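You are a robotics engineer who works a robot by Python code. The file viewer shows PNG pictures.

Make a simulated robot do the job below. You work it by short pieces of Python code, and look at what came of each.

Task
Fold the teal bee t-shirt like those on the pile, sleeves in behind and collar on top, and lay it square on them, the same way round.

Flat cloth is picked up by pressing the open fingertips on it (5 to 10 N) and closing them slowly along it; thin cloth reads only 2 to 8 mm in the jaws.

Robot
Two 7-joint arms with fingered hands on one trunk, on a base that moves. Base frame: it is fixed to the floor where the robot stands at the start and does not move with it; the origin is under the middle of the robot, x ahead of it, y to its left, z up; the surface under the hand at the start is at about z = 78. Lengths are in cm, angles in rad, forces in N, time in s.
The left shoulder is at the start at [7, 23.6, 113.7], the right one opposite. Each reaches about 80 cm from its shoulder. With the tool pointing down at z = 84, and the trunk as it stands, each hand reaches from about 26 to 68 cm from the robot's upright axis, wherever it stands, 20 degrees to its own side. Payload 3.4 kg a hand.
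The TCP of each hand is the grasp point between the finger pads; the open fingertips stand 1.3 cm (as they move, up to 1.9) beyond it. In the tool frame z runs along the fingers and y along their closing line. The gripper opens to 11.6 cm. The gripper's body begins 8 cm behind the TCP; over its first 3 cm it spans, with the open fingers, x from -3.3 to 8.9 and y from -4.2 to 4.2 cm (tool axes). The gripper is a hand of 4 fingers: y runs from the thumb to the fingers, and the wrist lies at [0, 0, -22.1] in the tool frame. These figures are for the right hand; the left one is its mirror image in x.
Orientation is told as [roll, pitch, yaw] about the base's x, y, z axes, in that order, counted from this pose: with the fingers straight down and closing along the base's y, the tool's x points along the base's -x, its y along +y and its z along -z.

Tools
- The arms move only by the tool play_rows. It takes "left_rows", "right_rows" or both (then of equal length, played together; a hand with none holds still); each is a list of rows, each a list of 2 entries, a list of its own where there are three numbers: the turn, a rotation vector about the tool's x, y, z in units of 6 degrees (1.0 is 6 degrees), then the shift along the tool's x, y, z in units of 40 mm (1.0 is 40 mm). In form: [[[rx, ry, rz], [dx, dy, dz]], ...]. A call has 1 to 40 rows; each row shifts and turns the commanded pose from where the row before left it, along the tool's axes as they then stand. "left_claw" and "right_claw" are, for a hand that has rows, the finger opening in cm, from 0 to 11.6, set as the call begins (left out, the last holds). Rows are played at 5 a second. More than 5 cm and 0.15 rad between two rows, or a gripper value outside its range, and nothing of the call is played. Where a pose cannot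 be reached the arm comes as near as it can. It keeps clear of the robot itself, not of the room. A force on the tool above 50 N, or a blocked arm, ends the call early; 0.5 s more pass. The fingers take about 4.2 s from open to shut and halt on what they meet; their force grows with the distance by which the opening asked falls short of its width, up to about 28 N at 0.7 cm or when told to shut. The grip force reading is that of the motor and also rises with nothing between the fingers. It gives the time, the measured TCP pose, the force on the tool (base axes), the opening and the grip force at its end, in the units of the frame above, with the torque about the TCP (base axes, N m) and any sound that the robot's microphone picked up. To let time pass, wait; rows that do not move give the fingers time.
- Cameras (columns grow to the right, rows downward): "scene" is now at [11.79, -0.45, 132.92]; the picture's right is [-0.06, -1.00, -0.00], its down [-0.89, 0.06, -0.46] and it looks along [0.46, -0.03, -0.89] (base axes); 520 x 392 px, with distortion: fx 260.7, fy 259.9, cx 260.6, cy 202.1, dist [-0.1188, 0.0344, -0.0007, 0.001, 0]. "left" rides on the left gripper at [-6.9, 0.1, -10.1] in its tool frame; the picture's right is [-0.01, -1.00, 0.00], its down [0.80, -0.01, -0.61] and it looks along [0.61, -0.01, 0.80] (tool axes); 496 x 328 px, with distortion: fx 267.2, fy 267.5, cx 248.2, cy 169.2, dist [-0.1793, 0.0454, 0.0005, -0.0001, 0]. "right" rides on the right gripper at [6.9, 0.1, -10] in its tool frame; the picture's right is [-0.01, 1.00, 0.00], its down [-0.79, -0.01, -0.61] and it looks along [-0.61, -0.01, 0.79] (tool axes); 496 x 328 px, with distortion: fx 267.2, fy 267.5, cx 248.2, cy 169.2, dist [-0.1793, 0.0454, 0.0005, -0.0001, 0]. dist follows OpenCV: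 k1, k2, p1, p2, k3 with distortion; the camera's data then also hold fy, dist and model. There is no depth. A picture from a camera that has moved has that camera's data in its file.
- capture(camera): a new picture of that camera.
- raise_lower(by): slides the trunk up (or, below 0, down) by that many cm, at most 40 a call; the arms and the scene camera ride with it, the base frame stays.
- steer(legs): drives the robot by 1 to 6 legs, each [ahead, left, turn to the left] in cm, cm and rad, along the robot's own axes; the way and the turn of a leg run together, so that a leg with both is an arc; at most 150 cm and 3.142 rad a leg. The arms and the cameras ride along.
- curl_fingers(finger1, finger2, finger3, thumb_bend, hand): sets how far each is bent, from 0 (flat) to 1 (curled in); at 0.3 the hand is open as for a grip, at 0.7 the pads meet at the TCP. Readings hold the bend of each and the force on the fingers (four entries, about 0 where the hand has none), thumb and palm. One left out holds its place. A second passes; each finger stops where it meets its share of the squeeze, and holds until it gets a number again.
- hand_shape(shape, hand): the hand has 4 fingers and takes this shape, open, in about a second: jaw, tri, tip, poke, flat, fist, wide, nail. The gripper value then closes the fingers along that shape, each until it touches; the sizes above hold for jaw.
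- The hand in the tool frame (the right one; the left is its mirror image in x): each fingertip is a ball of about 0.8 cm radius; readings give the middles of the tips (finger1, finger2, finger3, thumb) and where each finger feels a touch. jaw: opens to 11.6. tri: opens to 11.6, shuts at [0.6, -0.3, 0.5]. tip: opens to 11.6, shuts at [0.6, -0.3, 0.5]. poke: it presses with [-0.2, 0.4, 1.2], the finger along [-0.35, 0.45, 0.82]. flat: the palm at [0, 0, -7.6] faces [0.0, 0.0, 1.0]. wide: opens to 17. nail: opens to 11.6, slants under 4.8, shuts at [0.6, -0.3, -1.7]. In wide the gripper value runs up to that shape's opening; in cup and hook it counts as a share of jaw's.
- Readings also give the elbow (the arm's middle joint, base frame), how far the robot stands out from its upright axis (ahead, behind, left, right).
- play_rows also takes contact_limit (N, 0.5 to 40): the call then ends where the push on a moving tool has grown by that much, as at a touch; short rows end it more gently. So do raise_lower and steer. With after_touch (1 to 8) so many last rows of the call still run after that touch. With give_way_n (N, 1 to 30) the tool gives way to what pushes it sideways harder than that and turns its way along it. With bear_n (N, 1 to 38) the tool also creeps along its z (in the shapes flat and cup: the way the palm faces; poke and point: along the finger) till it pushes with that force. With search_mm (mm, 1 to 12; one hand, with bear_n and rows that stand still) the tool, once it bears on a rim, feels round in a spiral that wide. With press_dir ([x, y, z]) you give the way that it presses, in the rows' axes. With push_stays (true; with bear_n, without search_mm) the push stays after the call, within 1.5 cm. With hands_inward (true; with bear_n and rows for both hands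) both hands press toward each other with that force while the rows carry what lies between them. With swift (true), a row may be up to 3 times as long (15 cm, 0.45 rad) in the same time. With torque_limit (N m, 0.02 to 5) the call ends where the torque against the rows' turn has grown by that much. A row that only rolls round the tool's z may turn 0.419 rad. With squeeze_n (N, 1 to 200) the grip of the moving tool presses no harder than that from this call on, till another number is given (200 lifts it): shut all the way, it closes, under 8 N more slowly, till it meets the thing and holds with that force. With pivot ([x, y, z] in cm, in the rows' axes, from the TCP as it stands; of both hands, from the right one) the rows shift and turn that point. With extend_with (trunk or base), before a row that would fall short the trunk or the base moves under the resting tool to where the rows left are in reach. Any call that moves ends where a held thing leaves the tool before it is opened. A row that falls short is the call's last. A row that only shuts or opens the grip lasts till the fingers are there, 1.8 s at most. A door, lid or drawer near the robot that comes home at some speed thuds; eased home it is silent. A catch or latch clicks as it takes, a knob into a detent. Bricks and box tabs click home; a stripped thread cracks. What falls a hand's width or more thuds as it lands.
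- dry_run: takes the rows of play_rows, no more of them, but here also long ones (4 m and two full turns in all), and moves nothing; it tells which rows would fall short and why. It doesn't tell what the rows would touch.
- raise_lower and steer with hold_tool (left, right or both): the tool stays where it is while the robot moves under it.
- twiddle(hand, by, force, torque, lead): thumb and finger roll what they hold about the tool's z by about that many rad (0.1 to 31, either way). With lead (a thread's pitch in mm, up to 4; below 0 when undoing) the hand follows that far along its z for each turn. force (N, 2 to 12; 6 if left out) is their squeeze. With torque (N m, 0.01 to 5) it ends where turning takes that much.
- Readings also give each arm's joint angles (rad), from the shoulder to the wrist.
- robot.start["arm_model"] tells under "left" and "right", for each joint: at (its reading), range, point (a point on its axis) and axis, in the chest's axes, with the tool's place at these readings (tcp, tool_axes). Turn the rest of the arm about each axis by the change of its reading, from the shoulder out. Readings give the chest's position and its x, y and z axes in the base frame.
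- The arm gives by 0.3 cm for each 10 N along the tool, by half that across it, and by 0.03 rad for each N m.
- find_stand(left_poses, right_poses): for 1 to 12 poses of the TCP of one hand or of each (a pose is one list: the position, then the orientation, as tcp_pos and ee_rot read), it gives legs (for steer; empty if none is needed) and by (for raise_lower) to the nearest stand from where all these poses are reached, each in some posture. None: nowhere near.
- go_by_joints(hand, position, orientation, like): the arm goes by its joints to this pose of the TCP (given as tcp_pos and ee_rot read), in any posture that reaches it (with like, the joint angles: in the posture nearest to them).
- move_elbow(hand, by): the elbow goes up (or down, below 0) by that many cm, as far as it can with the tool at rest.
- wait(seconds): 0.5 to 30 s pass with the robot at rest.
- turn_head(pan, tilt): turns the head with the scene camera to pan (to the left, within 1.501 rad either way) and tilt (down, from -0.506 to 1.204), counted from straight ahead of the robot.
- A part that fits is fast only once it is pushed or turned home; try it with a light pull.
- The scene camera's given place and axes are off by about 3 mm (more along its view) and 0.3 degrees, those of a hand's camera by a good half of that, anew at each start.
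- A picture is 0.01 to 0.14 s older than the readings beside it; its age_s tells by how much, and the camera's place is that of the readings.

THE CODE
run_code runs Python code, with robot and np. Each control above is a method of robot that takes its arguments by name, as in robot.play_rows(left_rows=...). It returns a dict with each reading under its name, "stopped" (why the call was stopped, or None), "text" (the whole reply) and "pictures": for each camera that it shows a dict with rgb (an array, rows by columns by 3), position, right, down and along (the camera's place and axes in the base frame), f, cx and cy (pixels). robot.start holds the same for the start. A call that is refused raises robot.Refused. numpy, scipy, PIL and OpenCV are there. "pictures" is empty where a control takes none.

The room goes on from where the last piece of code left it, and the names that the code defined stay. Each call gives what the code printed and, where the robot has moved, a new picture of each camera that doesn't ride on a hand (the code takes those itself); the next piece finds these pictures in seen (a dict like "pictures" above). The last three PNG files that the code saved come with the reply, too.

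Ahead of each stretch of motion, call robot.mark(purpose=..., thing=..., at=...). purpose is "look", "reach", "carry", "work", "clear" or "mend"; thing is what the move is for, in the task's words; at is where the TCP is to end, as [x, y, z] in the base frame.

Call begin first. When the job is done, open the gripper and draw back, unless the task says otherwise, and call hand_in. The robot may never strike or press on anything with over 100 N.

Request:
begin()

```text
The code runs in /workdir/runs/start0.
time_s: 0.0
left_tcp_pos: [55.11, 13.81, 107.5]
left_ee_rot: [0.0, 0.002, 0.0]
left_contact_force: [0.0, 0.0, 0.0]
left_moment: [0.0, 0.0, 0.0]
left_gripper_width: 11.59
left_grip_force: 0.0
left_shape: jaw
left_bend: [0.3, 0.3, 0.3, 0.3]
left_finger forces: [0.0, 0.1, 0.0, 0.1, 0.1, 0.0]
left_fingertips: [[-1.91, 6.63, 0.53], [1.89, 6.56, 0.47], [1.86, -6.59, 0.49], [-1.87, -6.61, 0.5]]
left_joint angles: [2.021, 0.414, -1.784, 1.171, -1.185, 1.707, -0.831]
left_elbow: [30.8, 32.0, 124.6]
right_tcp_pos: [46.56, -20.68, 104.34]
right_ee_rot: [-0.002, 0.002, -0.002]
right_contact_force: [0.0, 0.0, 0.0]
right_moment: [0.0, 0.0, 0.0]
right_gripper_width: 11.59
right_grip_force: 0.1
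right_shape: jaw
right_bend: [0.3, 0.3, 0.3, 0.3]
right_finger forces: [0.0, 0.0, 0.0, 0.0, 0.0, 0.1]
right_fingertips: [[1.92, 6.62, 0.56], [-1.89, 6.51, 0.54], [-1.88, -6.52, 0.48], [1.93, -6.62, 0.47]]
right_joint angles: [1.998, 0.855, -1.705, 1.754, -1.265, 1.705, 2.473]
right_elbow: [25.4, -42.4, 121.7]
trunk travel left (down, up): [-64.4, 29.6]
robot x, y, heading: [-0.12, -0.11, 0.001]
stands out: [65.0, 26.0, 39.0, 49.0]
chest position: [0.37, -0.05, 113.72]
chest axes: [[1.0, 0.0, -0.0032], [0.0, 1.0, 0.0004], [0.0032, -0.0004, 1.0]]
head pan, tilt: [-0.063, 1.089]
at 0 s; pictures: scene
```

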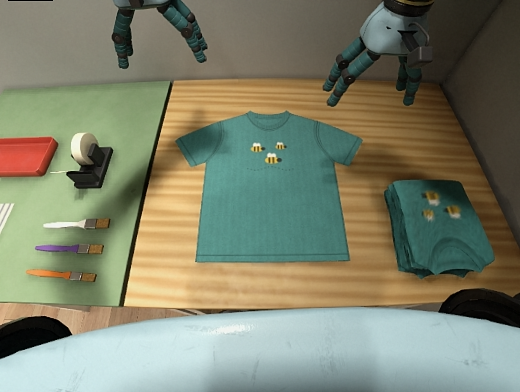

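```python
import cv2, os
from PIL import Image
print(robot.start.keys())
p=robot.start['pictures']['scene']
print({k:v for k,v in p.items() if k!='rgb'})
def save(name,rgb,s=2,box=None):
    im=Image.fromarray(np.asarray(rgb).astype(np.uint8))
    if box: im=im.crop(box)
    im=im.resize((int(im.width*s),int(im.height*s)),Image.LANCZOS); im.save(name)
save('scene.png',p['rgb'],3)
l=robot.capture(camera='left'); r=robot.capture(camera='right')
print(l.keys())
pl=l['pictures']['left']; pr=r['pictures']['right']
save('l.png',pl['rgb']); save('r.png',pr['rgb'])
print({k:v for k,v in pl.items() if k!='rgb'})
print(robot.start['arm_model'])
```

```text
dict_keys(['stopped', 'text', 'time_s', 'left_tcp_pos', 'left_ee_rot', 'left_contact_force', 'left_moment', 'left_gripper_width', 'left_grip_force', 'left_shape', 'left_bend', 'left_finger forces', 'left_fingertips', 'left_joint angles', 'left_elbow', 'right_tcp_pos', 'right_ee_rot', 'right_contact_force', 'right_moment', 'right_gripper_width', 'right_grip_force', 'right_shape', 'right_bend', 'right_finger forces', 'right_fingertips', 'right_joint angles', 'right_elbow', 'trunk travel left (down, up)', 'robot x, y, heading', 'stands out', 'chest position', 'chest axes', 'head pan, tilt', 'pictures', 'arm_model'])
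{'position': array([ 11.79,  -0.45, 132.92]), 'right': array([-6.190e-02, -9.981e-01, -2.000e-04]), 'down': array([-0.8861,  0.0551, -0.4601]), 'along': array([ 0.4593, -0.0283, -0.8879]), 'f': 260.7, 'cx': 260.6, 'cy': 202.1, 'fy': 259.9, 'dist': array([-0.1188,  0.0344, -0.0007,  0.001 ,  0.    ]), 'model': 'radial', 'age_s': 0.029}
dict_keys(['stopped', 'text', 'taken', 'pictures'])
{'position': array([ 61.92,  13.87, 117.48]), 'right': array([ 0.0097, -1.    , -0.0011]), 'down': array([-0.7953, -0.0084,  0.6062]), 'along': array([-0.6062, -0.005 , -0.7953]), 'f': 267.2, 'cx': 248.2, 'cy': 169.2, 'fy': 267.5, 'dist': array([-1.793e-01,  4.540e-02,  5.000e-04, -1.000e-04,  0.000e+00]), 'model': 'radial', 'age_s': 0.03}
{'left': {'at': [2.02074, 0.41382, -1.78355, 1.17024, -1.18525, 1.70728, -0.8313], 'range': [[-1.15192, 2.96706], [-0.40143, 2.56563], [-2.56563, 2.56563], [0.03491, 2.51327], [-2.86234, 2.86234], [-2.00713, 2.00713], [-3.00197, 3.00197]], 'point': [[6.64, 16.97, 0.02], [6.64, 23.66, 0.02], [13.39, 26.96, 3.31], [30.43, 32.09, 10.93], [39.21, 27.67, 13.37], [54.31, 13.9, 16.26], [54.34, 13.9, 10.76]], 'axis': [[0.0, -1.0, 0.0004], [-0.4377, 0.0004, 0.8991], [-0.8232, -0.4023, -0.4006], [0.3516, 0.1929, -0.9161], [-0.7315, 0.6673, -0.1402], [0.6736, 0.7391, 0.0035], [-0.0054, 0.0001, 1.0]], 'slides': [False, False, False, False, False, False, False], 'tcp': [54.43, 13.9, -5.88], 'tool_axes': [[-1.0, -0.0005, -0.0054], [-0.0005, 1.0, -0.0002], [0.0054, -0.0001, -1.0]]}, 'right': {'at': [1.9977, 0.85504, -1.70571, 1.75406, -1.26467, 1.70588, 2.47348], 'range': [[-1.15192, 2.96706], [-0.40143, 2.56563], [-2.56563, 2.56563], [0.03491, 2.51327], [-2.86234, 2.86234], [-2.00713, 2.00713], [-3.00197, 3.00197]], 'point': [[6.64, -16.87, 0.04], [6.64, -23.56, 0.04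], [11.53, -29.75, 2.29], [25.06, -42.33, 8.08], [33.1, -36.57, 10.27], [45.78, -20.54, 13.08], [45.81, -20.55, 7.58]], 'axis': [[0.0, -1.0, 0.0004], [0.417, -0.0004, -0.9089], [0.5965, -0.7544, 0.274], [-0.321, 0.0887, 0.9429], [0.6147, 0.7769, 0.1362], [-0.7838, 0.621, -0.0055], [0.0053, -0.0023, -1.0]], 'slides': [False, False, False, False, False, False, False], 'tcp': [45.9, -20.59, -9.06], 'tool_axes': [[-1.0, 0.002, -0.0053], [0.002, 1.0, -0.0023], [0.0053, -0.0023, -1.0]]}}
at 0 s; pictures: scene.png, l.png, r.png
```

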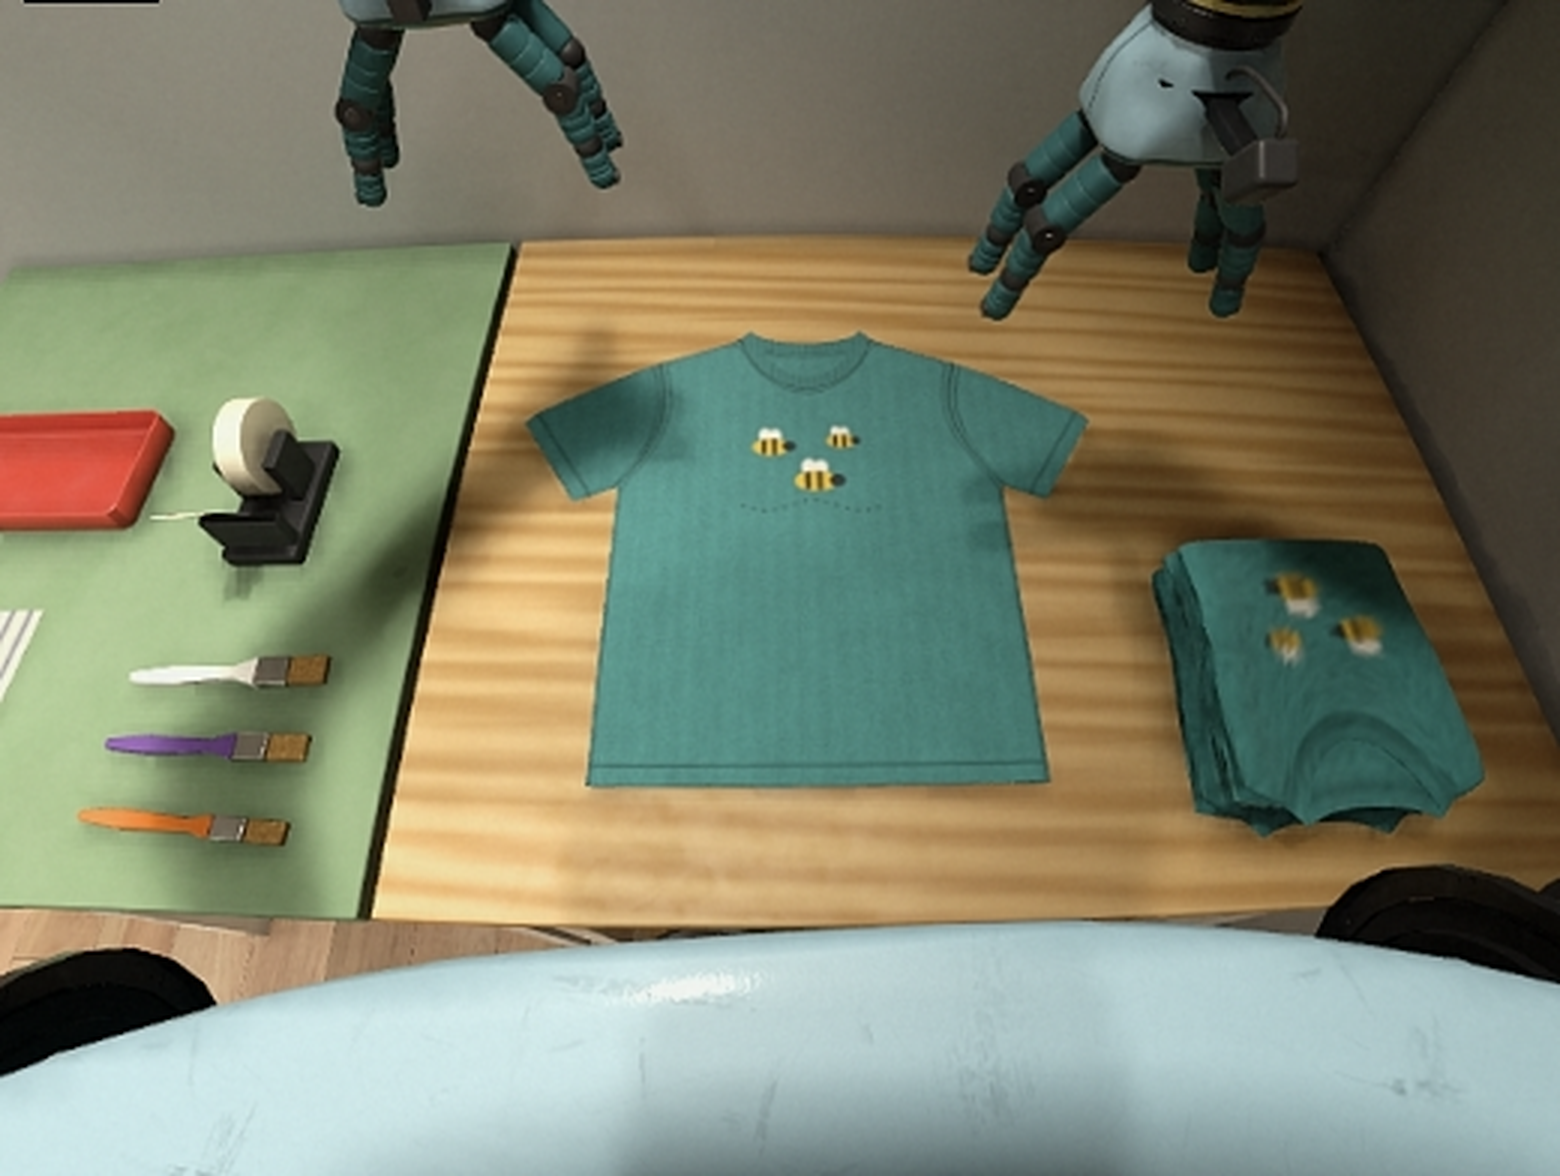

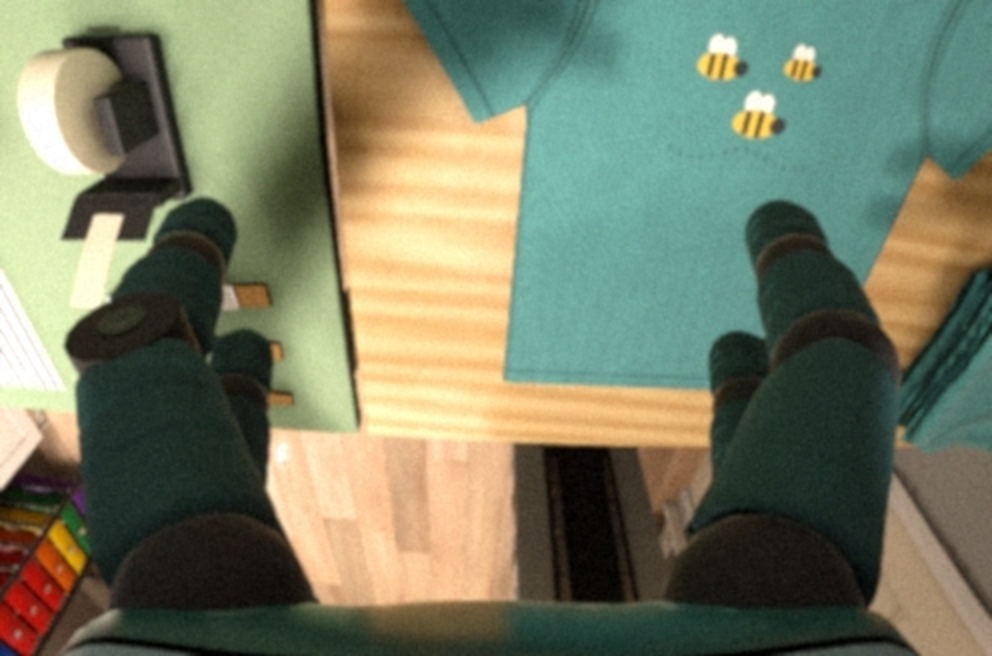

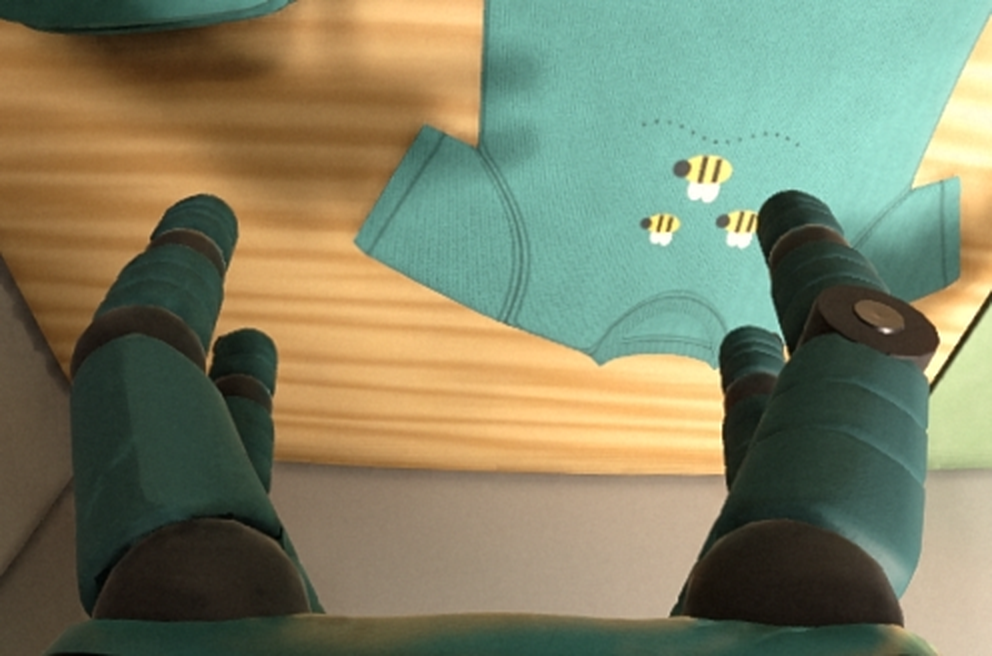

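```python
def Kof(p): return np.array([[p['f'],0,p['cx']],[0,p.get('fy',p['f']),p['cy']],[0,0,1.]])
def Rof(p):
    R=np.array([p['right'],p['down'],p['along']],float)
    u,s,vt=np.linalg.svd(R); return u@vt
def ray(p,uv):
    x=cv2.undistortPointsIter(np.array(uv,float).reshape(-1,1,2),Kof(p),np.array(p['dist'],float),None,None,(cv2.TERM_CRITERIA_COUNT|cv2.TERM_CRITERIA_EPS,100,1e-9)).reshape(-1,2)
    d=np.c_[x,np.ones(len(x))]@Rof(p); return d
def bp(p,uv,z=78.):
    d=ray(p,uv); c=np.array(p['position'],float)
    t=(z-c[2])/d[:,2]; return c+d*t[:,None]
def proj(p,P):
    P=np.array(P,float).reshape(-1,3); Q=(P-np.array(p['position']))@Rof(p).T
    x=Q[:,0]/Q[:,2]; y=Q[:,1]/Q[:,2]; k1,k2,p1,p2,k3=p['dist']; r2=x*x+y*y
    g=1+k1*r2+k2*r2**2+k3*r2**3
    xd=x*g+2*p1*x*y+p2*(r2+2*x*x); yd=y*g+p1*(r2+2*y*y)+2*p2*x*y
    K=Kof(p); o=np.c_[K[0,0]*xd+K[0,2],K[1,1]*yd+K[1,2]]; o[Q[:,2]<=0]=-1e4
    return o
def tri(ps,uvs):
    A=np.zeros((3,3)); b=np.zeros(3)
    for p,uv in zip(ps,uvs):
        d=ray(p,[uv])[0]; d/=np.linalg.norm(d); M=np.eye(3)-np.outer(d,d); A+=M; b+=M@np.array(p['position'])
    X=np.linalg.solve(A,b)
    return X,[np.round(proj(p,X)[0]-uv,1) for p,uv in zip(ps,uvs)]
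def ortho(p,name,z=78.,xr=(10,80),yr=(-62,35),s=14,grid=5,marks=()):
    xs=np.arange(xr[1],xr[0],-1/s); ys=np.arange(yr[1],yr[0],-1/s)
    Y,X=np.meshgrid(ys,xs); P=np.c_[X.ravel(),Y.ravel(),np.full(X.size,z)]
    uv=proj(p,P).astype(np.float32)
    im=cv2.remap(np.ascontiguousarray(p['rgb']).astype(np.uint8),uv[:,0].reshape(X.shape),uv[:,1].reshape(X.shape),cv2.INTER_CUBIC)
    raw=im.copy()
    if grid:
        ov=im.copy()
        for x in range(int(np.ceil(xr[0]/grid)*grid),int(xr[1])+1,grid):
            r=int((xr[1]-x)*s); cv2.line(ov,(0,r),(im.shape[1],r),(255,255,255),1); cv2.putText(im,str(x),(2,r-2),0,0.45,(255,0,0),1);cv2.putText(ov,str(x),(2,r-2),0,0.45,(255,0,0),1)
        for y in range(int(np.ceil(yr[0]/grid)*grid),int(yr[1])+1,grid):
            c=int((yr[1]-y)*s); cv2.line(ov,(c,0),(c,im.shape[0]),(255,255,255),1); cv2.putText(im,str(y),(c+2,12),0,0.45,(255,0,0),1);cv2.putText(ov,str(y),(c+2,12),0,0.45,(255,0,0),1)
        im=cv2.addWeighted(im,0.7,ov,0.3,0)
    for m in marks: cv2.circle(im,(int((yr[1]-m[1])*s),int((xr[1]-m[0])*s)),4,(255,0,255),-1)
    if name: Image.fromarray(im).save(name)
    return raw
p0=p
# table height by triangulation
print(tri([p0,pl,pr],[(815/3-.33,479/3-.33),(756/2-.25,122/2-.25),(708/2-.25,170/2-.25)]))
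print(tri([p0,pl,pr],[(840/3-.33,440/3-.33),(800/2-.25,69/2-.25),(663/2-.25,224/2-.25)]))
print(tri([p0,pl],[(586/3-.33,785/3-.33),(504/2-.25,380/2-.25)]))
print(tri([p0,pr],[(1089/3-.33,419/3-.33),(354/2-.25,241/2-.25)]))
ortho(p0,'o.png')
save('pile.png',p0['rgb'],8,(370,165,520,295))
```

```text
(array([52.46705829, -5.67127029, 78.05207871]), [array([-0.3,  0.2]), array([0.1, 0.5]), array([-0.5,  0.7])])
(array([56.72169221, -8.27227036, 77.97513345]), [array([-0.3,  0.2]), array([ 0.7, -0.1]), array([-0.,  0.])])
(array([26.71300572, 12.82782953, 77.95392744]), [array([-0.2,  0. ]), array([ 0.2, -0.1])])
(array([ 57.70683302, -31.54107073,  78.48933333]), [array([0.1, 0.1]), array([0.2, 0.1])])
at 0 s; pictures: o.png, pile.png
```

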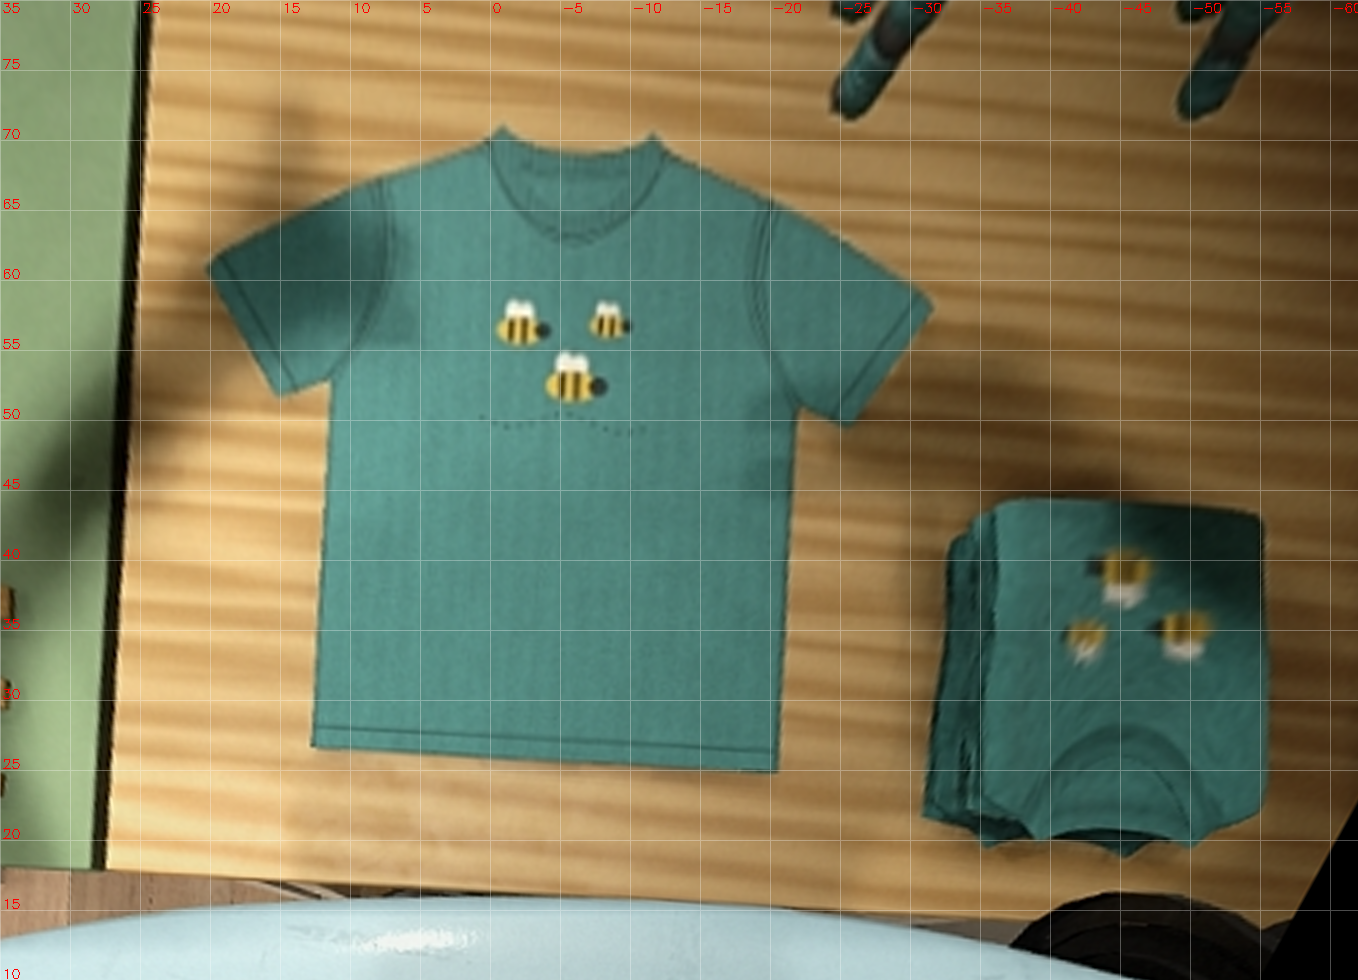

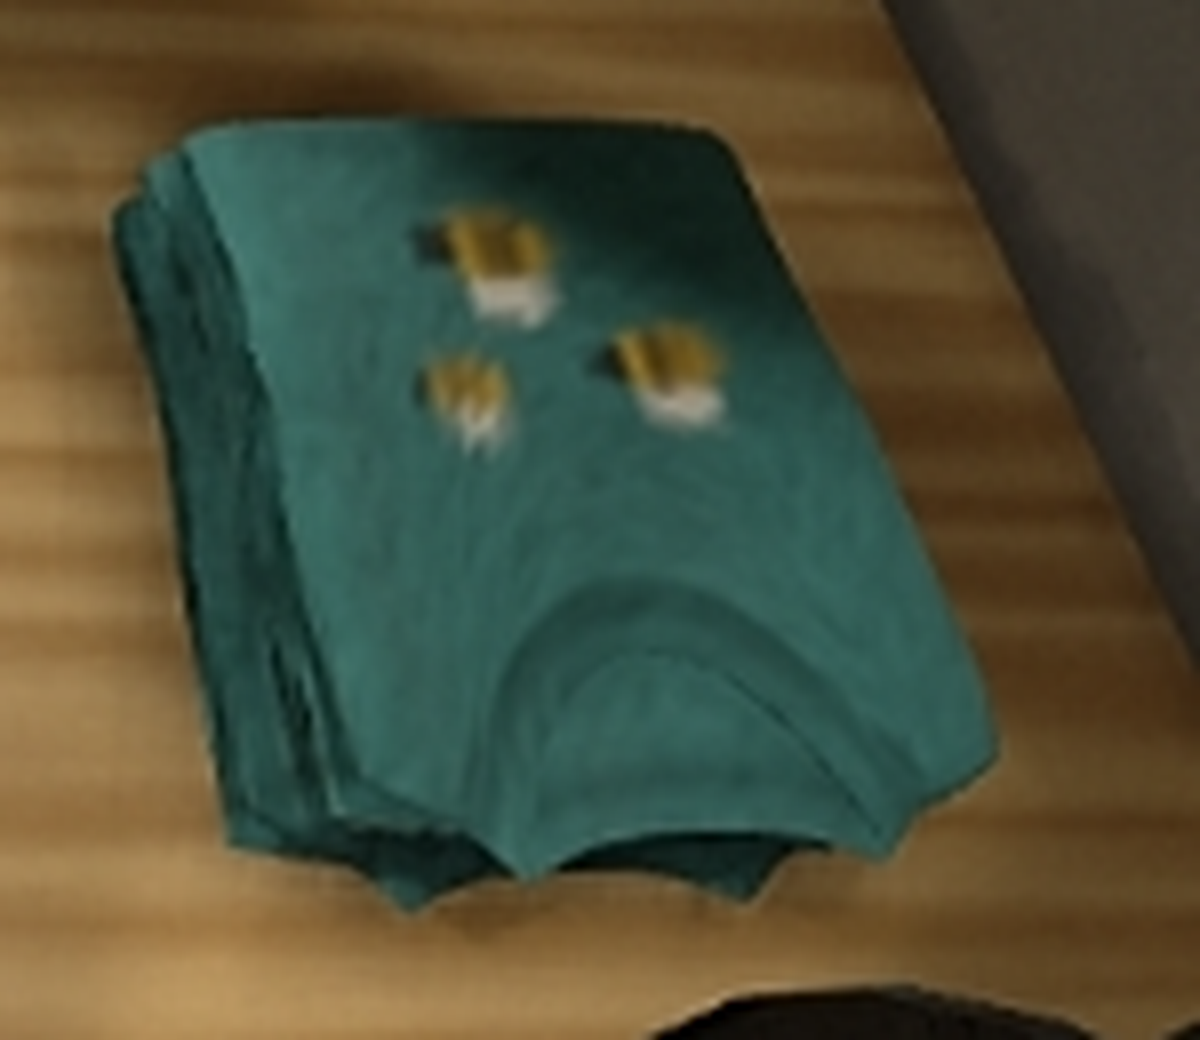

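```python
from scipy.spatial.transform import Rotation as Ro
from scipy.optimize import least_squares
pts3={'hemL':(586,785),'hemR':(1050,782),'pitL':(617,488),'pitR':(1003,488),'slvLlo':(574,501),'slvRlo':(1048,498),'slvL':(526,422),'slvR':(1089,419),'colL':(749,331),'colR':(861,331),'shL':(665,363),'shR':(952,362)}
S={k:bp(p0,[(v[0]/3-.33,v[1]/3-.33)],78.1)[0] for k,v in pts3.items()}
O=(S['hemL']+S['hemR'])/2; e=(S['hemL']-S['hemR']+S['pitL']-S['pitR']); V=e/np.linalg.norm(e); U=np.array([V[1],-V[0],0])
print(O,U,np.degrees(np.arctan2(U[1],U[0])))
for k in S: print(k,S[k].round(1),round((S[k]-O)@U,1),round((S[k]-O)@V,1))
AM=robot.start['arm_model']
R0=np.diag([-1.,1,-1])
def Rt(rpy): return Ro.from_euler('xyz',rpy).as_matrix()@R0
def fk(h,q):
    m=AM[h]; R=np.eye(3); t=np.zeros(3); pts=[]
    for i in range(7):
        a=np.array(m['axis'][i]); a/=np.linalg.norm(a); pt=np.array(m['point'][i])
        pts.append(R@pt+t)
        Ri=Ro.from_rotvec(a*(q[i]-m['at'][i])).as_matrix(); ti=pt-Ri@pt
        t=R@ti+t; R=R@Ri
    return R@np.array(m['tcp'])+t, R@np.array(m['tool_axes']).T, np.array(pts)
def ik(h,P,R,stand,q0=None):
    x,y,th,z=stand; Rz=Ro.from_euler('z',th).as_matrix(); c=np.array([x,y,z])+Rz@np.array([0.5,0,0])
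    Pc=Rz.T@(np.array(P)-c); Rc=Rz.T@R
    rg=np.array(AM[h]['range']); q0=np.array(AM[h]['at']) if q0 is None else q0
    def f(q):
        p_,R_,_=fk(h,q); return np.r_[p_-Pc,30*Ro.from_matrix(R_@Rc.T).as_rotvec(),0.1*(q-q0)]
    s=least_squares(f,np.clip(q0,rg[:,0]+.06,rg[:,1]-.06),bounds=(rg[:,0]+.05,rg[:,1]-.05))
    return s.x,np.linalg.norm(s.fun[:6]),(Rz@fk(h,s.x)[2].T).T+c
for h in AM:
    pt=np.array(AM[h]['point']); print(h,np.linalg.norm(pt[3]-pt[1]),np.linalg.norm(pt[5]-pt[3]))
def W(u,v,z=79.3): 
    P=O+U*u+V*v; P[2]=z; return P
yw=np.arctan2(U[1],U[0])
far=[(W(38.5,-9.3),0),(W(36,-26,115),-0.6),(W(36,9.3,80),-0.5),(W(31,-22),0),(W(31,3,81),-0.4)]
near=[(W(3.5,-9.3),0),(W(1,-26,115),-0.6),(W(1,9.3,80),-0.5),(W(1,-14),0),(W(1,-4,81),-0.4)]
for st in [(0,-5,-0.52,113.7),(0,-5,-0.6,113.7),(0,-8,-0.52,113.7),(2,-5,-0.52,113.7),(2,-5,-0.6,113.7)]:
    print(st)
    for h,L in(('left',far),('right',near)):
        for P,ro in L:
            q,er,pts=ik(h,P,Rt([ro,0,yw]),st); print('  ',h,P.round(0),round(er,2),q.round(2),'elbow',pts[3].round(0),'d',np.linalg.norm(pts[5]-pts[1]).round(1))
print(robot.find_stand(left_poses=[list(P)+[ro,0,yw] for P,ro in far],right_poses=[list(P)+[ro,0,yw] for P,ro in near])['text'])
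```

```text
[25.72557257 -3.87537191 78.1       ] [ 0.99824693 -0.05918674  0.        ] -3.393133357822647
hemL [26.7 12.7 78.1] -0.0 16.7
hemR [ 24.8 -20.5  78.1] 0.0 -16.7
pitL [52.7 11.4 78.1] 26.0 16.8
pitR [ 50.6 -22.   78.1] 25.9 -16.6
slvLlo [51.6 15.1 78.1] 24.7 20.5
slvRlo [ 49.4 -25.7  78.1] 24.9 -20.4
slvL [60.8 20.2 78.1] 33.6 26.1
slvR [ 58.1 -31.7  78.1] 33.9 -25.9
colL [71.  -0.8 78.1] 45.0 5.8
colR [ 70.4 -11.8  78.1] 45.0 -5.3
shL [67.2  7.4 78.1] 40.8 13.8
shR [ 65.7 -20.1  78.1] 40.9 -13.8
left 27.496492503590343 30.48834859417611
right 27.500016363631495 30.481510789329324
(0, -5, -0.52, 113.7)
   left [ 64. -15.  79.] 0.0 [ 1.51  0.41 -1.97  0.88 -1.34  1.22 -0.67] elbow [ 45.   6. 111.] d 54.7
   left [ 60. -32. 115.] 0.0 [ 1.93  0.22 -1.61  0.62 -1.02  1.41 -0.66] elbow [ 42.   2. 123.] d 56.7
   left [62.  3. 80.] 0.0 [ 1.53  1.28 -1.97  1.44 -1.    0.9  -1.24] elbow [ 40.  29. 112.] d 47.1
   left [ 55. -28.  79.] 0.0 [ 1.48  0.07 -1.95  0.74 -1.33  1.25 -0.47] elbow [ 41.  -2. 110.] d 55.9
   left [57. -3. 81.] 0.0 [ 1.64  1.24 -2.03  1.74 -1.32  0.86 -0.77] elbow [ 40.  28. 113.] d 41.7
   right [ 29. -13.  79.] 0.0 [ 1.91 -0.19 -2.19  1.84 -1.35  0.85  2.95] elbow [ 20. -35. 121.] d 39.5
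   right [ 25. -30. 115.] 0.0 [ 2.47  0.27 -1.72  1.88 -1.02  1.96  2.55] elbow [  7. -41. 135.] d 38.8
   right [27.  5. 80.] 12.23 [ 0.81 -0.35 -1.67  1.55 -2.39  1.96  2.95] elbow [ 16. -27.  96.] d 45.2
   right [ 26. -18.  79.] 0.01 [ 2.09 -0.16 -2.32  2.03 -1.31  0.64  2.95] elbow [ 19. -35. 125.] d 35.5
   right [26. -8. 81.] 1.67 [ 1.09 -0.35 -1.7   1.5  -2.07  1.96  2.95] elbow [ 19. -29. 102.] d 46.1
(0, -5, -0.6, 113.7)
   left [ 64. -15.  79.] 0.0 [ 1.55  0.58 -2.    1.05 -1.36  1.19 -0.6 ] elbow [ 47.   7. 112.] d 52.8
   left [ 60. -32. 115.] 0.0 [ 1.96  0.43 -1.63  0.86 -1.04  1.37 -0.56] elbow [ 44.   4. 123.] d 54.9
   left [62.  3. 80.] 0.0 [ 1.6   1.42 -2.05  1.51 -1.01  0.89 -1.24] elbow [ 40.  29. 113.] d 46.0
   left [ 55. -28.  79.] 0.0 [ 1.53  0.25 -1.97  0.95 -1.35  1.21 -0.37] elbow [ 44.  -1. 111.] d 54.0
   left [57. -3. 81.] 0.0 [ 1.68  1.4  -2.07  1.81 -1.35  0.87 -0.77] elbow [ 40.  28. 113.] d 40.3
   right [ 29. -13.  79.] 0.0 [ 1.48 -0.06 -1.89  1.77 -1.72  1.28  2.9 ] elbow [ 17. -40. 111.] d 41.0
   right [ 25. -30. 115.] 0.0 [ 2.44  0.19 -1.68  1.81 -1.07  1.96  2.5 ] elbow [  6. -41. 134.] d 40.2
   right [27.  5. 80.] 13.41 [ 0.7  -0.35 -1.68  1.57 -2.54  1.96  2.86] elbow [ 12. -27.  95.] d 44.9
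   right [ 26. -18.  79.] 0.0 [ 1.48  0.14 -1.9   1.96 -1.79  1.29  2.9 ] elbow [ 15. -45. 110.] d 37.0
   right [26. -8. 81.] 2.0 [ 1.07 -0.35 -1.71  1.57 -2.11  1.96  2.95] elbow [ 17. -31. 102.] d 45.0
(0, -8, -0.52, 113.7)
   left [ 64. -15.  79.] 0.0 [ 1.54  0.53 -1.99  1.02 -1.36  1.2  -0.66] elbow [ 45.   7. 112.] d 53.2
   left [ 60. -32. 115.] 0.0 [ 1.95  0.38 -1.61  0.84 -1.02  1.39 -0.61] elbow [ 43.   3. 123.] d 55.1
   left [62.  3. 80.] 0.0 [ 1.54  1.34 -1.99  1.43 -0.97  0.93 -1.31] elbow [ 39.  27. 112.] d 47.4
   left [ 55. -28.  79.] 0.0 [ 1.53  0.22 -1.97  0.96 -1.36  1.21 -0.4 ] elbow [ 43.  -2. 112.] d 53.8
   left [57. -3. 81.] 0.0 [ 1.66  1.33 -2.05  1.75 -1.3   0.89 -0.85] elbow [ 39.  27. 113.] d 41.4
   right [ 29. -13.  79.] 0.0 [ 1.97 -0.33 -2.19  1.78 -1.24  0.79  2.95] elbow [ 21. -34. 122.] d 40.8
   right [ 25. -30. 115.] 0.0 [ 2.48  0.18 -1.69  1.83 -0.98  1.96  2.6 ] elbow [  8. -42. 135.] d 39.8
   right [27.  5. 80.] 14.4 [ 0.7  -0.35 -1.66  1.56 -2.52  1.96  2.92] elbow [ 14. -29.  95.] d 45.1
   right [ 26. -18.  79.] 0.0 [ 2.14 -0.29 -2.31  1.98 -1.19  0.59  2.95] elbow [ 19. -34. 126.] d 36.6
   right [26. -8. 81.] 3.15 [ 1.03 -0.35 -1.68  1.52 -2.14  1.96  2.95] elbow [ 19. -32. 101.] d 45.8
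(2, -5, -0.52, 113.7)
   left [ 64. -15.  79.] 0.0 [ 1.54  0.47 -1.99  1.04 -1.36  1.2  -0.58] elbow [ 47.   8. 112.] d 53.0
   left [ 60. -32. 115.] 0.0 [ 1.95  0.31 -1.61  0.82 -1.03  1.36 -0.55] elbow [ 44.   4. 124.] d 55.2
   left [62.  3. 80.] 0.0 [ 1.57  1.34 -2.02  1.55 -1.05  0.87 -1.18] elbow [ 41.  30. 112.] d 45.2
   left [ 55. -28.  79.] 0.0 [ 1.51  0.12 -1.97  0.89 -1.35  1.23 -0.37] elbow [ 44.  -1. 111.] d 54.6
   left [57. -3. 81.] 0.0 [ 1.65  1.29 -2.06  1.83 -1.38  0.85 -0.71] elbow [ 41.  29. 113.] d 39.9
   right [ 29. -13.  79.] 0.0 [ 2.11 -0.31 -2.27  1.92 -1.18  0.64  2.95] elbow [ 21. -31. 125.] d 37.8
   right [ 25. -30. 115.] 0.0 [ 2.5   0.31 -1.7   1.95 -0.98  1.96  2.59] elbow [  8. -42. 135.] d 37.2
   right [27.  5. 80.] 11.93 [ 0.77 -0.35 -1.69  1.56 -2.41  1.96  2.95] elbow [ 17. -27.  96.] d 45.1
   right [ 26. -18.  79.] 0.0 [ 2.24 -0.29 -2.38  2.1  -1.18  0.46  2.95] elbow [ 20. -31. 128.] d 33.7
   right [26. -8. 81.] 2.94 [ 1.07 -0.35 -1.72  1.52 -2.07  1.96  2.95] elbow [ 21. -29. 102.] d 45.8
(2, -5, -0.6, 113.7)
   left [ 64. -15.  79.] 0.0 [ 1.58  0.63 -2.01  1.18 -1.39  1.17 -0.52] elbow [ 49.   9. 113.] d 51.2
   left [ 60. -32. 115.] 0.0 [ 1.98  0.48 -1.64  1.   -1.05  1.33 -0.48] elbow [ 46.   6. 124.] d 53.4
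   left [62.  3. 80.] 0.0 [ 1.64  1.48 -2.09  1.61 -1.07  0.86 -1.19] elbow [ 41.  30. 113.] d 44.1
   left [ 55. -28.  79.] 0.0 [ 1.55  0.28 -1.99  1.07 -1.38  1.2  -0.28] elbow [ 46.  -1. 112.] d 52.6
   left [57. -3. 81.] 0.0 [ 1.69  1.44 -2.09  1.89 -1.41  0.86 -0.7 ] elbow [ 41.  29. 113.] d 38.4
   right [ 29. -13.  79.] 0.0 [ 1.91 -0.25 -2.16  1.86 -1.37  0.85  2.95] elbow [ 20. -35. 121.] d 39.3
   right [ 25. -30. 115.] 0.0 [ 2.46  0.23 -1.66  1.89 -1.03  1.96  2.54] elbow [  7. -41. 135.] d 38.5
   right [27.  5. 80.] 13.01 [ 0.71 -0.35 -1.72  1.6  -2.49  1.96  2.91] elbow [ 14. -27.  95.] d 44.4
   right [ 26. -18.  79.] 0.01 [ 2.09 -0.21 -2.29  2.04 -1.33  0.65  2.95] elbow [ 19. -35. 125.] d 35.3
   right [26. -8. 81.] 2.24 [ 1.06 -0.35 -1.73  1.58 -2.1   1.96  2.95] elbow [ 19. -31. 101.] d 44.7
legs: None
by: None
at 0 s; pictures: scene
```

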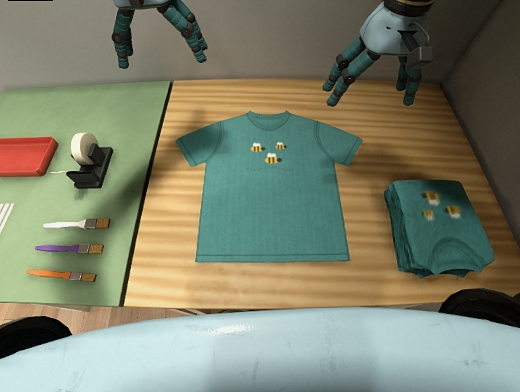

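```python
def avg(cam,n=6):
    ps=[robot.capture(camera=cam)['pictures'][cam] for i in range(n)]
    q=dict(ps[0]); q['rgb']=np.mean([a['rgb'].astype(float) for a in ps],0).round().astype(np.uint8); return q
p0=avg('scene'); pl0=avg('left'); pr0=avg('right')
g=lambda a:(255*(a/255.)**0.6).astype(np.uint8)
save('a.png',g(p0['rgb']),6,(60,285,320,335))
save('b.png',g(pl0['rgb']),4,(120,195,496,328))
save('c.png',g(p0['rgb']),6,(280,270,520,335))
for uv in [(289,225),(297,299)]:
    d=ray(pl0,[uv])[0]; c=pl0['position']; print(c+d*(-0.1-c[1])/d[1])
for uv in [(170,309),(203,314),(215,313),(280,310)]:
    print(uv,bp(p0,[uv],0).round(1),bp(p0,[uv],25).round(1))
print(bp(p0,[(173,81),(440,84),(124,306),(440,304)]).round(1))
```

```text
[-4.98749045 -0.1        59.66705738]
[-8.16342793 -0.1        83.72522463]
(170, 309) [[24.5 43.1  0. ]] [[22.1 34.9 25. ]]
(203, 314) [[21.6 26.7  0. ]] [[19.7 21.6 25. ]]
(215, 313) [[21.8 20.9  0. ]] [[19.9 16.9 25. ]]
(280, 310) [[ 21.4 -10.3   0. ]] [[19.6 -8.5 25. ]]
[[ 86.9  23.8  78. ]
 [ 81.8 -66.1  78. ]
 [ 17.9  27.3  78. ]
 [ 13.9 -38.   78. ]]
at 0 s; pictures: a.png, b.png, c.png
```

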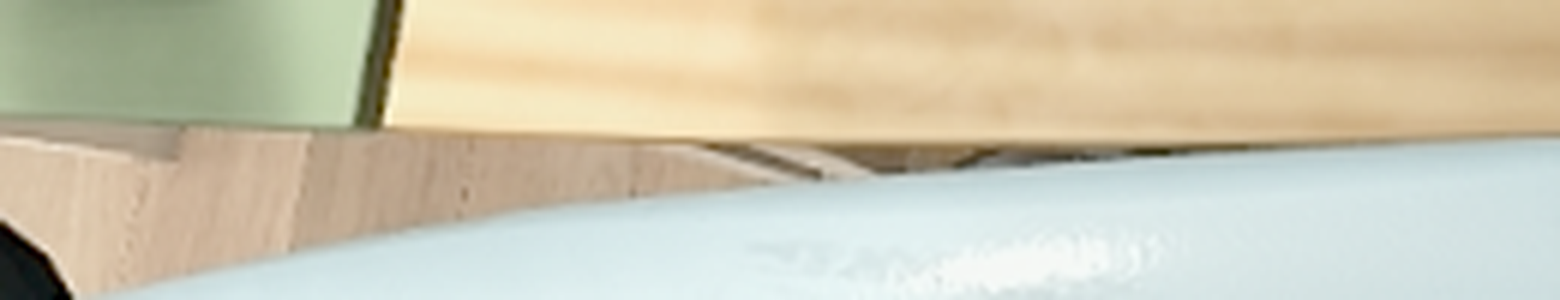

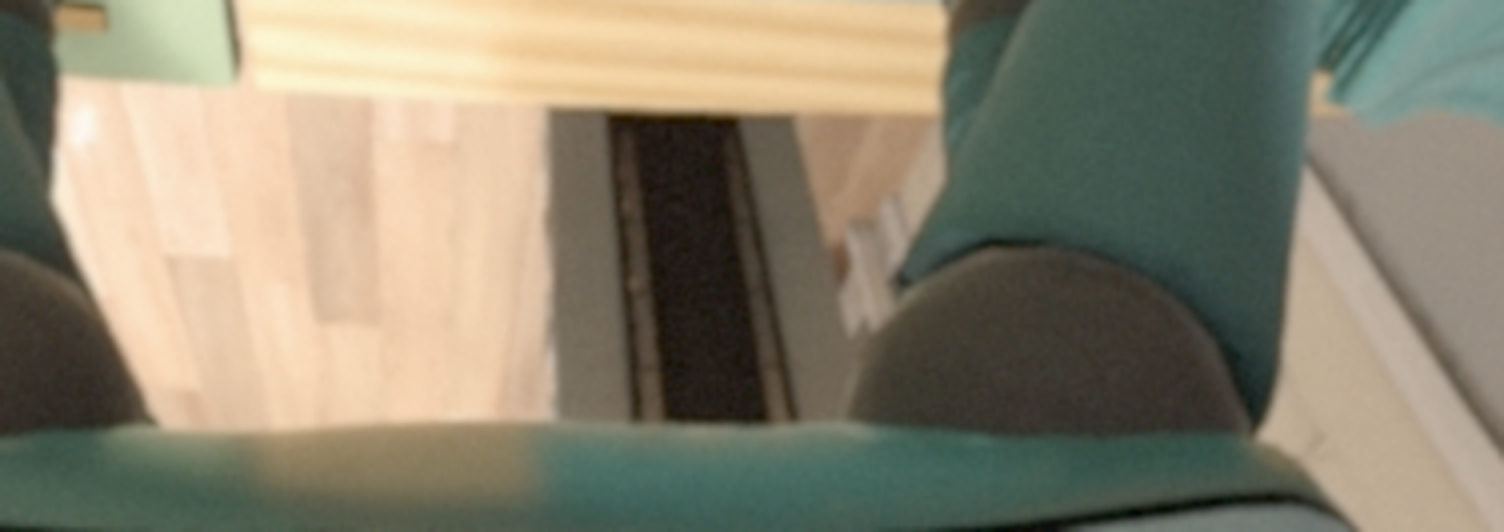

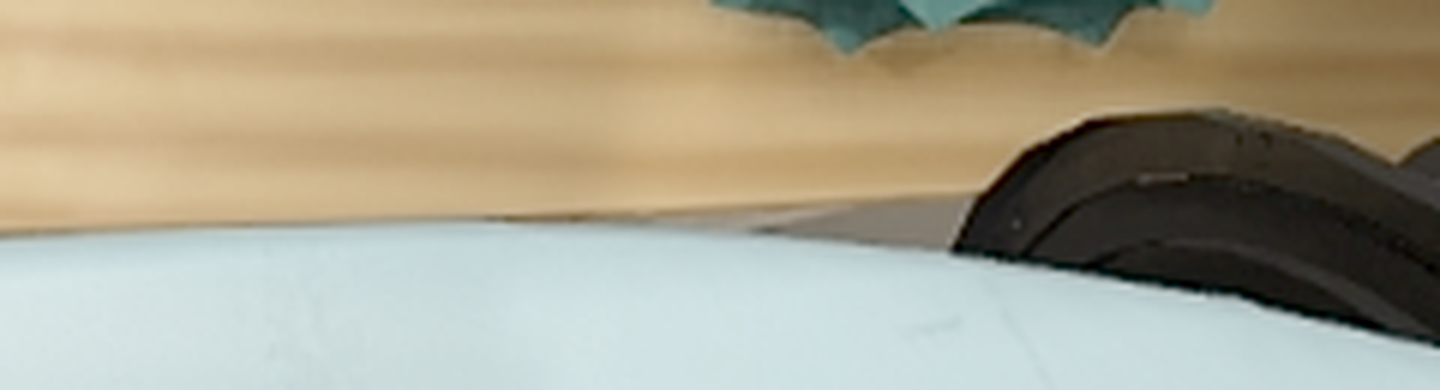

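```python
PF=W(39.3,-9.3); PN=W(3.0,-9.3); print(PF,PN)
print(robot.find_stand(left_poses=[list(PF)+[0,0,yw]],right_poses=[list(PN)+[0,0,yw]])['text'])
def elbow_family(h,P,R,st):
    out=[]
    for a in np.linspace(0.9,2.3,8):
        q0=np.array(AM[h]['at']); q0[0]=a
        q,er,pts=ik(h,P,R,st,q0)
        if er<0.05: out.append((q.round(2),pts[3].round(0)))
    return out
for st in [(0,-5,-0.52,113.7),(0,-8,-0.45,113.7),(0,-10,-0.45,113.7),(-1,-9,-0.5,113.7),(0,-3,-0.55,113.7),(0,-6,-0.55,113.7)]:
    print(st)
    for h,P in(('left',PF),('right',PN)):
        q,er,pts=ik(h,P,Rt([0,0,yw]),st); print('  ',h,round(er,2),q.round(2),'elbow',pts[3].round(0),'d',np.linalg.norm(pts[5]-pts[1]).round(1))
for o in elbow_family('right',PN,Rt([0,0,yw]),(0,-6,-0.55,113.7)): print(o)
```

```text
[ 64.40624019 -15.48510717  79.3       ] [ 28.16987669 -13.33662856  79.3       ]
legs: [[7.5, -15.0, 0.0], [0.0, 0.0, -0.524]]
by: 0.0
(0, -5, -0.52, 113.7)
   left 0.0 [ 1.5   0.38 -1.96  0.81 -1.32  1.23 -0.72] elbow [ 45.   6. 111.] d 55.3
   right 0.0 [ 1.97 -0.23 -2.22  1.86 -1.3   0.78  2.95] elbow [ 20. -34. 122.] d 39.1
(0, -8, -0.45, 113.7)
   left 0.0 [ 1.49  0.34 -1.95  0.78 -1.33  1.24 -0.77] elbow [ 43.   5. 111.] d 55.5
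   right 0.25 [ 2.1  -0.35 -2.27  1.85 -1.1   0.65  2.95] elbow [ 21. -32. 125.] d 39.3
(0, -10, -0.45, 113.7)
   left 0.0 [ 1.51  0.42 -1.96  0.88 -1.34  1.22 -0.75] elbow [ 44.   5. 111.] d 54.6
   right 0.89 [ 2.04 -0.35 -2.22  1.8  -1.13  0.73  2.95] elbow [ 22. -34. 123.] d 40.5
(-1, -9, -0.5, 113.7)
   left 0.0 [ 1.51  0.46 -1.96  0.87 -1.33  1.22 -0.76] elbow [ 44.   5. 111.] d 54.8
   right 0.0 [ 1.98 -0.35 -2.2   1.75 -1.21  0.78  2.95] elbow [ 20. -34. 122.] d 41.4
(0, -3, -0.55, 113.7)
   left 0.0 [ 1.49  0.37 -1.95  0.77 -1.32  1.24 -0.71] elbow [ 45.   6. 111.] d 55.7
   right 0.0 [ 1.48  0.07 -1.89  1.87 -1.75  1.28  2.92] elbow [ 17. -40. 111.] d 38.9
(0, -6, -0.55, 113.7)
   left 0.0 [ 1.52  0.49 -1.97  0.93 -1.34  1.21 -0.68] elbow [ 46.   6. 112.] d 54.2
   right 0.0 [ 1.91 -0.25 -2.17  1.82 -1.34  0.85  2.95] elbow [ 20. -35. 121.] d 40.1
(array([ 1.16,  0.03, -1.67,  1.82, -1.99,  1.57,  2.88]), array([ 16., -41., 103.]))
(array([ 1.22,  0.03, -1.71,  1.82, -1.94,  1.52,  2.9 ]), array([ 17., -41., 104.]))
(array([ 1.28,  0.02, -1.75,  1.82, -1.9 ,  1.47,  2.92]), array([ 17., -42., 105.]))
(array([ 1.33,  0.01, -1.79,  1.82, -1.85,  1.42,  2.94]), array([ 18., -41., 107.]))
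(array([ 1.39, -0.01, -1.83,  1.82, -1.81,  1.37,  2.95]), array([ 18., -41., 108.]))
(array([ 1.91, -0.25, -2.17,  1.82, -1.34,  0.85,  2.95]), array([ 20., -35., 121.]))
(array([ 1.91, -0.25, -2.17,  1.82, -1.34,  0.85,  2.95]), array([ 20., -35., 121.]))
(array([ 1.91, -0.25, -2.17,  1.82, -1.34,  0.85,  2.95]), array([ 20., -35., 121.]))
at 0 s; pictures: scene
```

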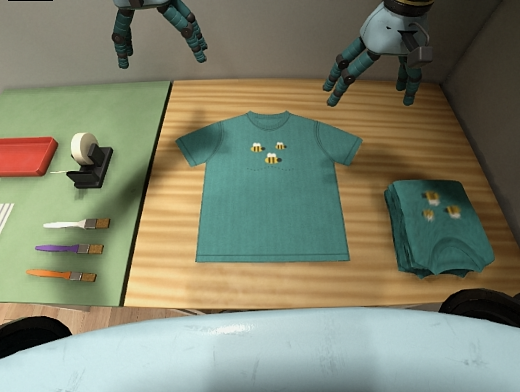

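```python
from scipy.spatial.transform import Slerp
from scipy.interpolate import CubicSpline, PchipInterpolator
ST=dict(robot.start)
def upd(r):
    global ST
    ST=dict(ST); ST.update({k:v for k,v in r.items() if k not in('pictures',)}); return r
def pose(h): return np.array(ST[h+'_tcp_pos'],float),Rt(ST[h+'_ee_rot'])
def rpy(R): return Ro.from_matrix(R@R0).as_euler('xyz')
def rows_of(start,poses):
    P,R=start; out=[]
    for P2,R2 in poses:
        out.append([list(map(float,Ro.from_matrix(R.T@R2).as_rotvec()/np.radians(6))),list(map(float,R.T@(np.array(P2)-P)/4))]); P,R=np.array(P2),R2
    return out
def ease(n,a=0.25):
    t=(np.arange(n*20)+.5)/(n*20); v=np.minimum(1,np.minimum(t/a,(1-t)/a)); v=np.sin(v*np.pi/2); s=np.cumsum(v); return (s/s[-1])[19::20]
def spline(ways,step=3.5,rstep=0.12,n=None,a=0.25):
    # ways: {hand:[(P,R),...]} equal counts, first is the start
    hs=list(ways); m=len(ways[hs[0]])
    d=[max(max(np.linalg.norm(ways[h][i+1][0]-ways[h][i][0])/step,Ro.from_matrix(ways[h][i][1].T@ways[h][i+1][1]).magnitude()/rstep) for h in hs)+1e-6 for i in range(m-1)]
    T=np.r_[0,np.cumsum(d)]; 
    if n is None: n=max(3,int(np.ceil(T[-1]*1.3)))
    s=np.clip(ease(n,a)*T[-1],0,T[-1]); out={}
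    for h in hs:
        Pp=PchipInterpolator(T,np.array([w[0] for w in ways[h]]))(s); Rr=Slerp(T,Ro.from_matrix([w[1] for w in ways[h]]))(s).as_matrix()
        out[h]=list(zip(Pp,Rr))
    return out
def mk(L=None,R=None,**kw):
    ways={}
    if L: ways['left']=[pose('left')]+[(np.array(a,float),b) for a,b in L]
    if R: ways['right']=[pose('right')]+[(np.array(a,float),b) for a,b in R]
    sp=spline(ways,**kw); return {h+'_rows':rows_of(pose(h),sp[h]) for h in sp}
def show(r=None):
    if r is not None: upd(r); print('stopped:',r.get('stopped'),'t',r.get('time_s'))
    for h in('left','right'):
        print(h,'P',ST[h+'_tcp_pos'],'rot',ST[h+'_ee_rot'],'F',ST[h+'_contact_force'],'w',ST[h+'_gripper_width'],'g',ST[h+'_grip_force'],'\n    q',ST[h+'_joint angles'],'el',ST[h+'_elbow'],'ff',ST[h+'_finger forces'])
    print('base',ST['robot x, y, heading'],'chest',ST['chest position'],'out',ST['stands out'])
TH=-0.64
Rz=lambda a:Ro.from_euler('z',a).as_matrix()
B=np.array([-0.12,-0.11,0])
def pre(P,z): Q=Rz(-TH)@(P-B)+B; Q[2]=z; return Q
rw=mk(L=[(pre(PF,93),Rt([0,0,yw-TH]))],R=[(pre(PN,93),Rt([0,0,yw-TH+0.05]))])
print(pre(PF,93),pre(PN,93),len(rw['left_rows']))
print(robot.dry_run(**rw)['text'])
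rw2=mk(L=[(pre(PF,93),Rt([0,0,yw-TH])),(pre(PF,79),Rt([0,0,yw-TH]))],R=[(pre(PN,93),Rt([0,0,yw-TH+0.05])),(pre(PN,79),Rt([0,0,yw-TH+0.05]))])
print(robot.dry_run(**rw2)['text'])
```

```text
[60.81816744 26.09246825 93.        ] [30.47007236  6.17556274 93.        ] 13
every row is in reach
left fingertips at the last pose, as now bent (base frame): [[58.7, 32.7, 92.6], [55.5, 30.6, 92.6], [62.7, 19.6, 92.6], [65.9, 21.7, 92.6]]
right fingertips at the last pose, as now bent (base frame): [[24.9, 10.4, 92.6], [28.0, 12.7, 92.6], [35.8, 2.0, 92.6], [32.7, -0.2, 92.6]]
every row is in reach
left fingertips at the last pose, as now bent (base frame): [[58.7, 32.7, 78.6], [55.5, 30.6, 78.5], [62.8, 19.6, 78.6], [65.9, 21.7, 78.6]]
right fingertips at the last pose, as now bent (base frame): [[25.0, 10.5, 78.5], [28.0, 12.7, 78.5], [35.8, 2.0, 78.5], [32.7, -0.2, 78.5]]
at 0 s; pictures: scene
```

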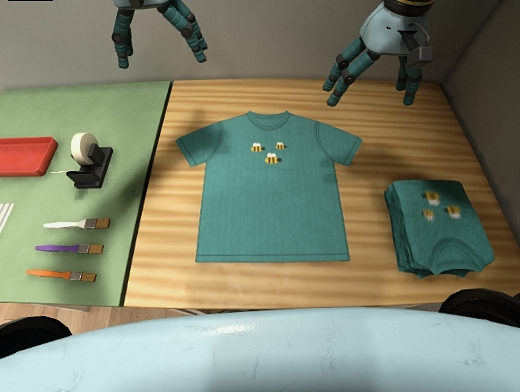

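```python
def Rtool(yaw,tilt=0,pitch=0): return Rz(yaw)@Ro.from_euler('xy',[tilt,pitch]).as_matrix()@R0
# tilt<0: wrist leans toward the tool's +y
D=np.linalg.norm(PF-PN)
def pair(c,ang,z,tilt,d=D):
    a=np.array([np.cos(ang),np.sin(ang),0]); c=np.array([c[0],c[1],z],float)
    return (c+a*d/2,Rtool(ang,tilt)),(c-a*d/2,Rtool(ang,tilt))
def chain(seq,name=''):
    L=[s[0] for s in seq]; R=[s[1] for s in seq]
    rw=mk(L=L,R=R,n=40)
    print(name,robot.dry_run(**rw)['text'].split('\nleft fingertips')[0][:900])
c0=(pre(PF,0)+pre(PN,0))/2; a0=yw-TH
base=[pair(c0,a0,93,0),pair(c0,a0,79.3,0)]
chain(base+[pair(c0+[2,-1,0],a0+0.1,97,-0.05),pair((53,9),1.0,114,-0.3),pair((64,6),1.57,114,-0.8),pair((48,6),1.57,96,-0.55),pair((32,6),1.57,80.5,-0.4)],'lay')
chain([pair((48,6),1.57,96,-0.55),pair((32,6),1.57,80.5,-0.55)],'lay tilt')
def ps(P,yaw,t=0): return (np.array(P,float),Rtool(yaw,t))
chain([(ps((50,17,90),1.57),ps((50,-12,90),1.57)),(ps((60.5,17,79.3),1.57),ps((53.5,-12,79.3),1.57)),(ps((48,17,90),1.57,-.2),ps((48,-12,85),1.57,-.2)),(ps((36,17,80.5),1.57,-.4),ps((43,-12,80.5),1.57,-.4))],'fold2')
a=np.radians(65)
chain([(ps((40.2,9.4,90),a-1.57+1.57),ps((45,-10,90),a-1.57+1.57)),(ps((40.2,9.4,88),a),ps((51.8,4,88),a)),(ps((40.2,9.4,79.3),a),ps((51.8,4,79.3),a))],'x')
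```

```text
lay left hand would fall short: row 35, 36, 37, 38, 39, 40 (row 35: joint 4 at its end (1 is at the shoulder); short by 1.7 cm and 0.017 rad; the last pose is in reach with the trunk moved by 5.0 cm; with extend_with the robot looks for a place from which the rows are in reach)
lay tilt left hand would fall short: row 32, 33, 34, 35, 36, 37, 38, 39 (row 32: joint 4 at its end (1 is at the shoulder); short by 1.3 cm and 0.0 rad; the last pose is in reach with the trunk moved by 5.0 cm; with extend_with the robot looks for a place from which the rows are in reach)
right hand would fall short: row 36, 37, 39 (row 36: joint 4 at its end (1 is at the shoulder); short by 1.9 cm and 0.0 rad; the last pose is in reach with the trunk moved by 5.0 cm; with extend_with the robot looks for a place from which the rows are in reach)
fold2 every row is in reach
x every row is in reach
at 0 s; pictures: scene
```

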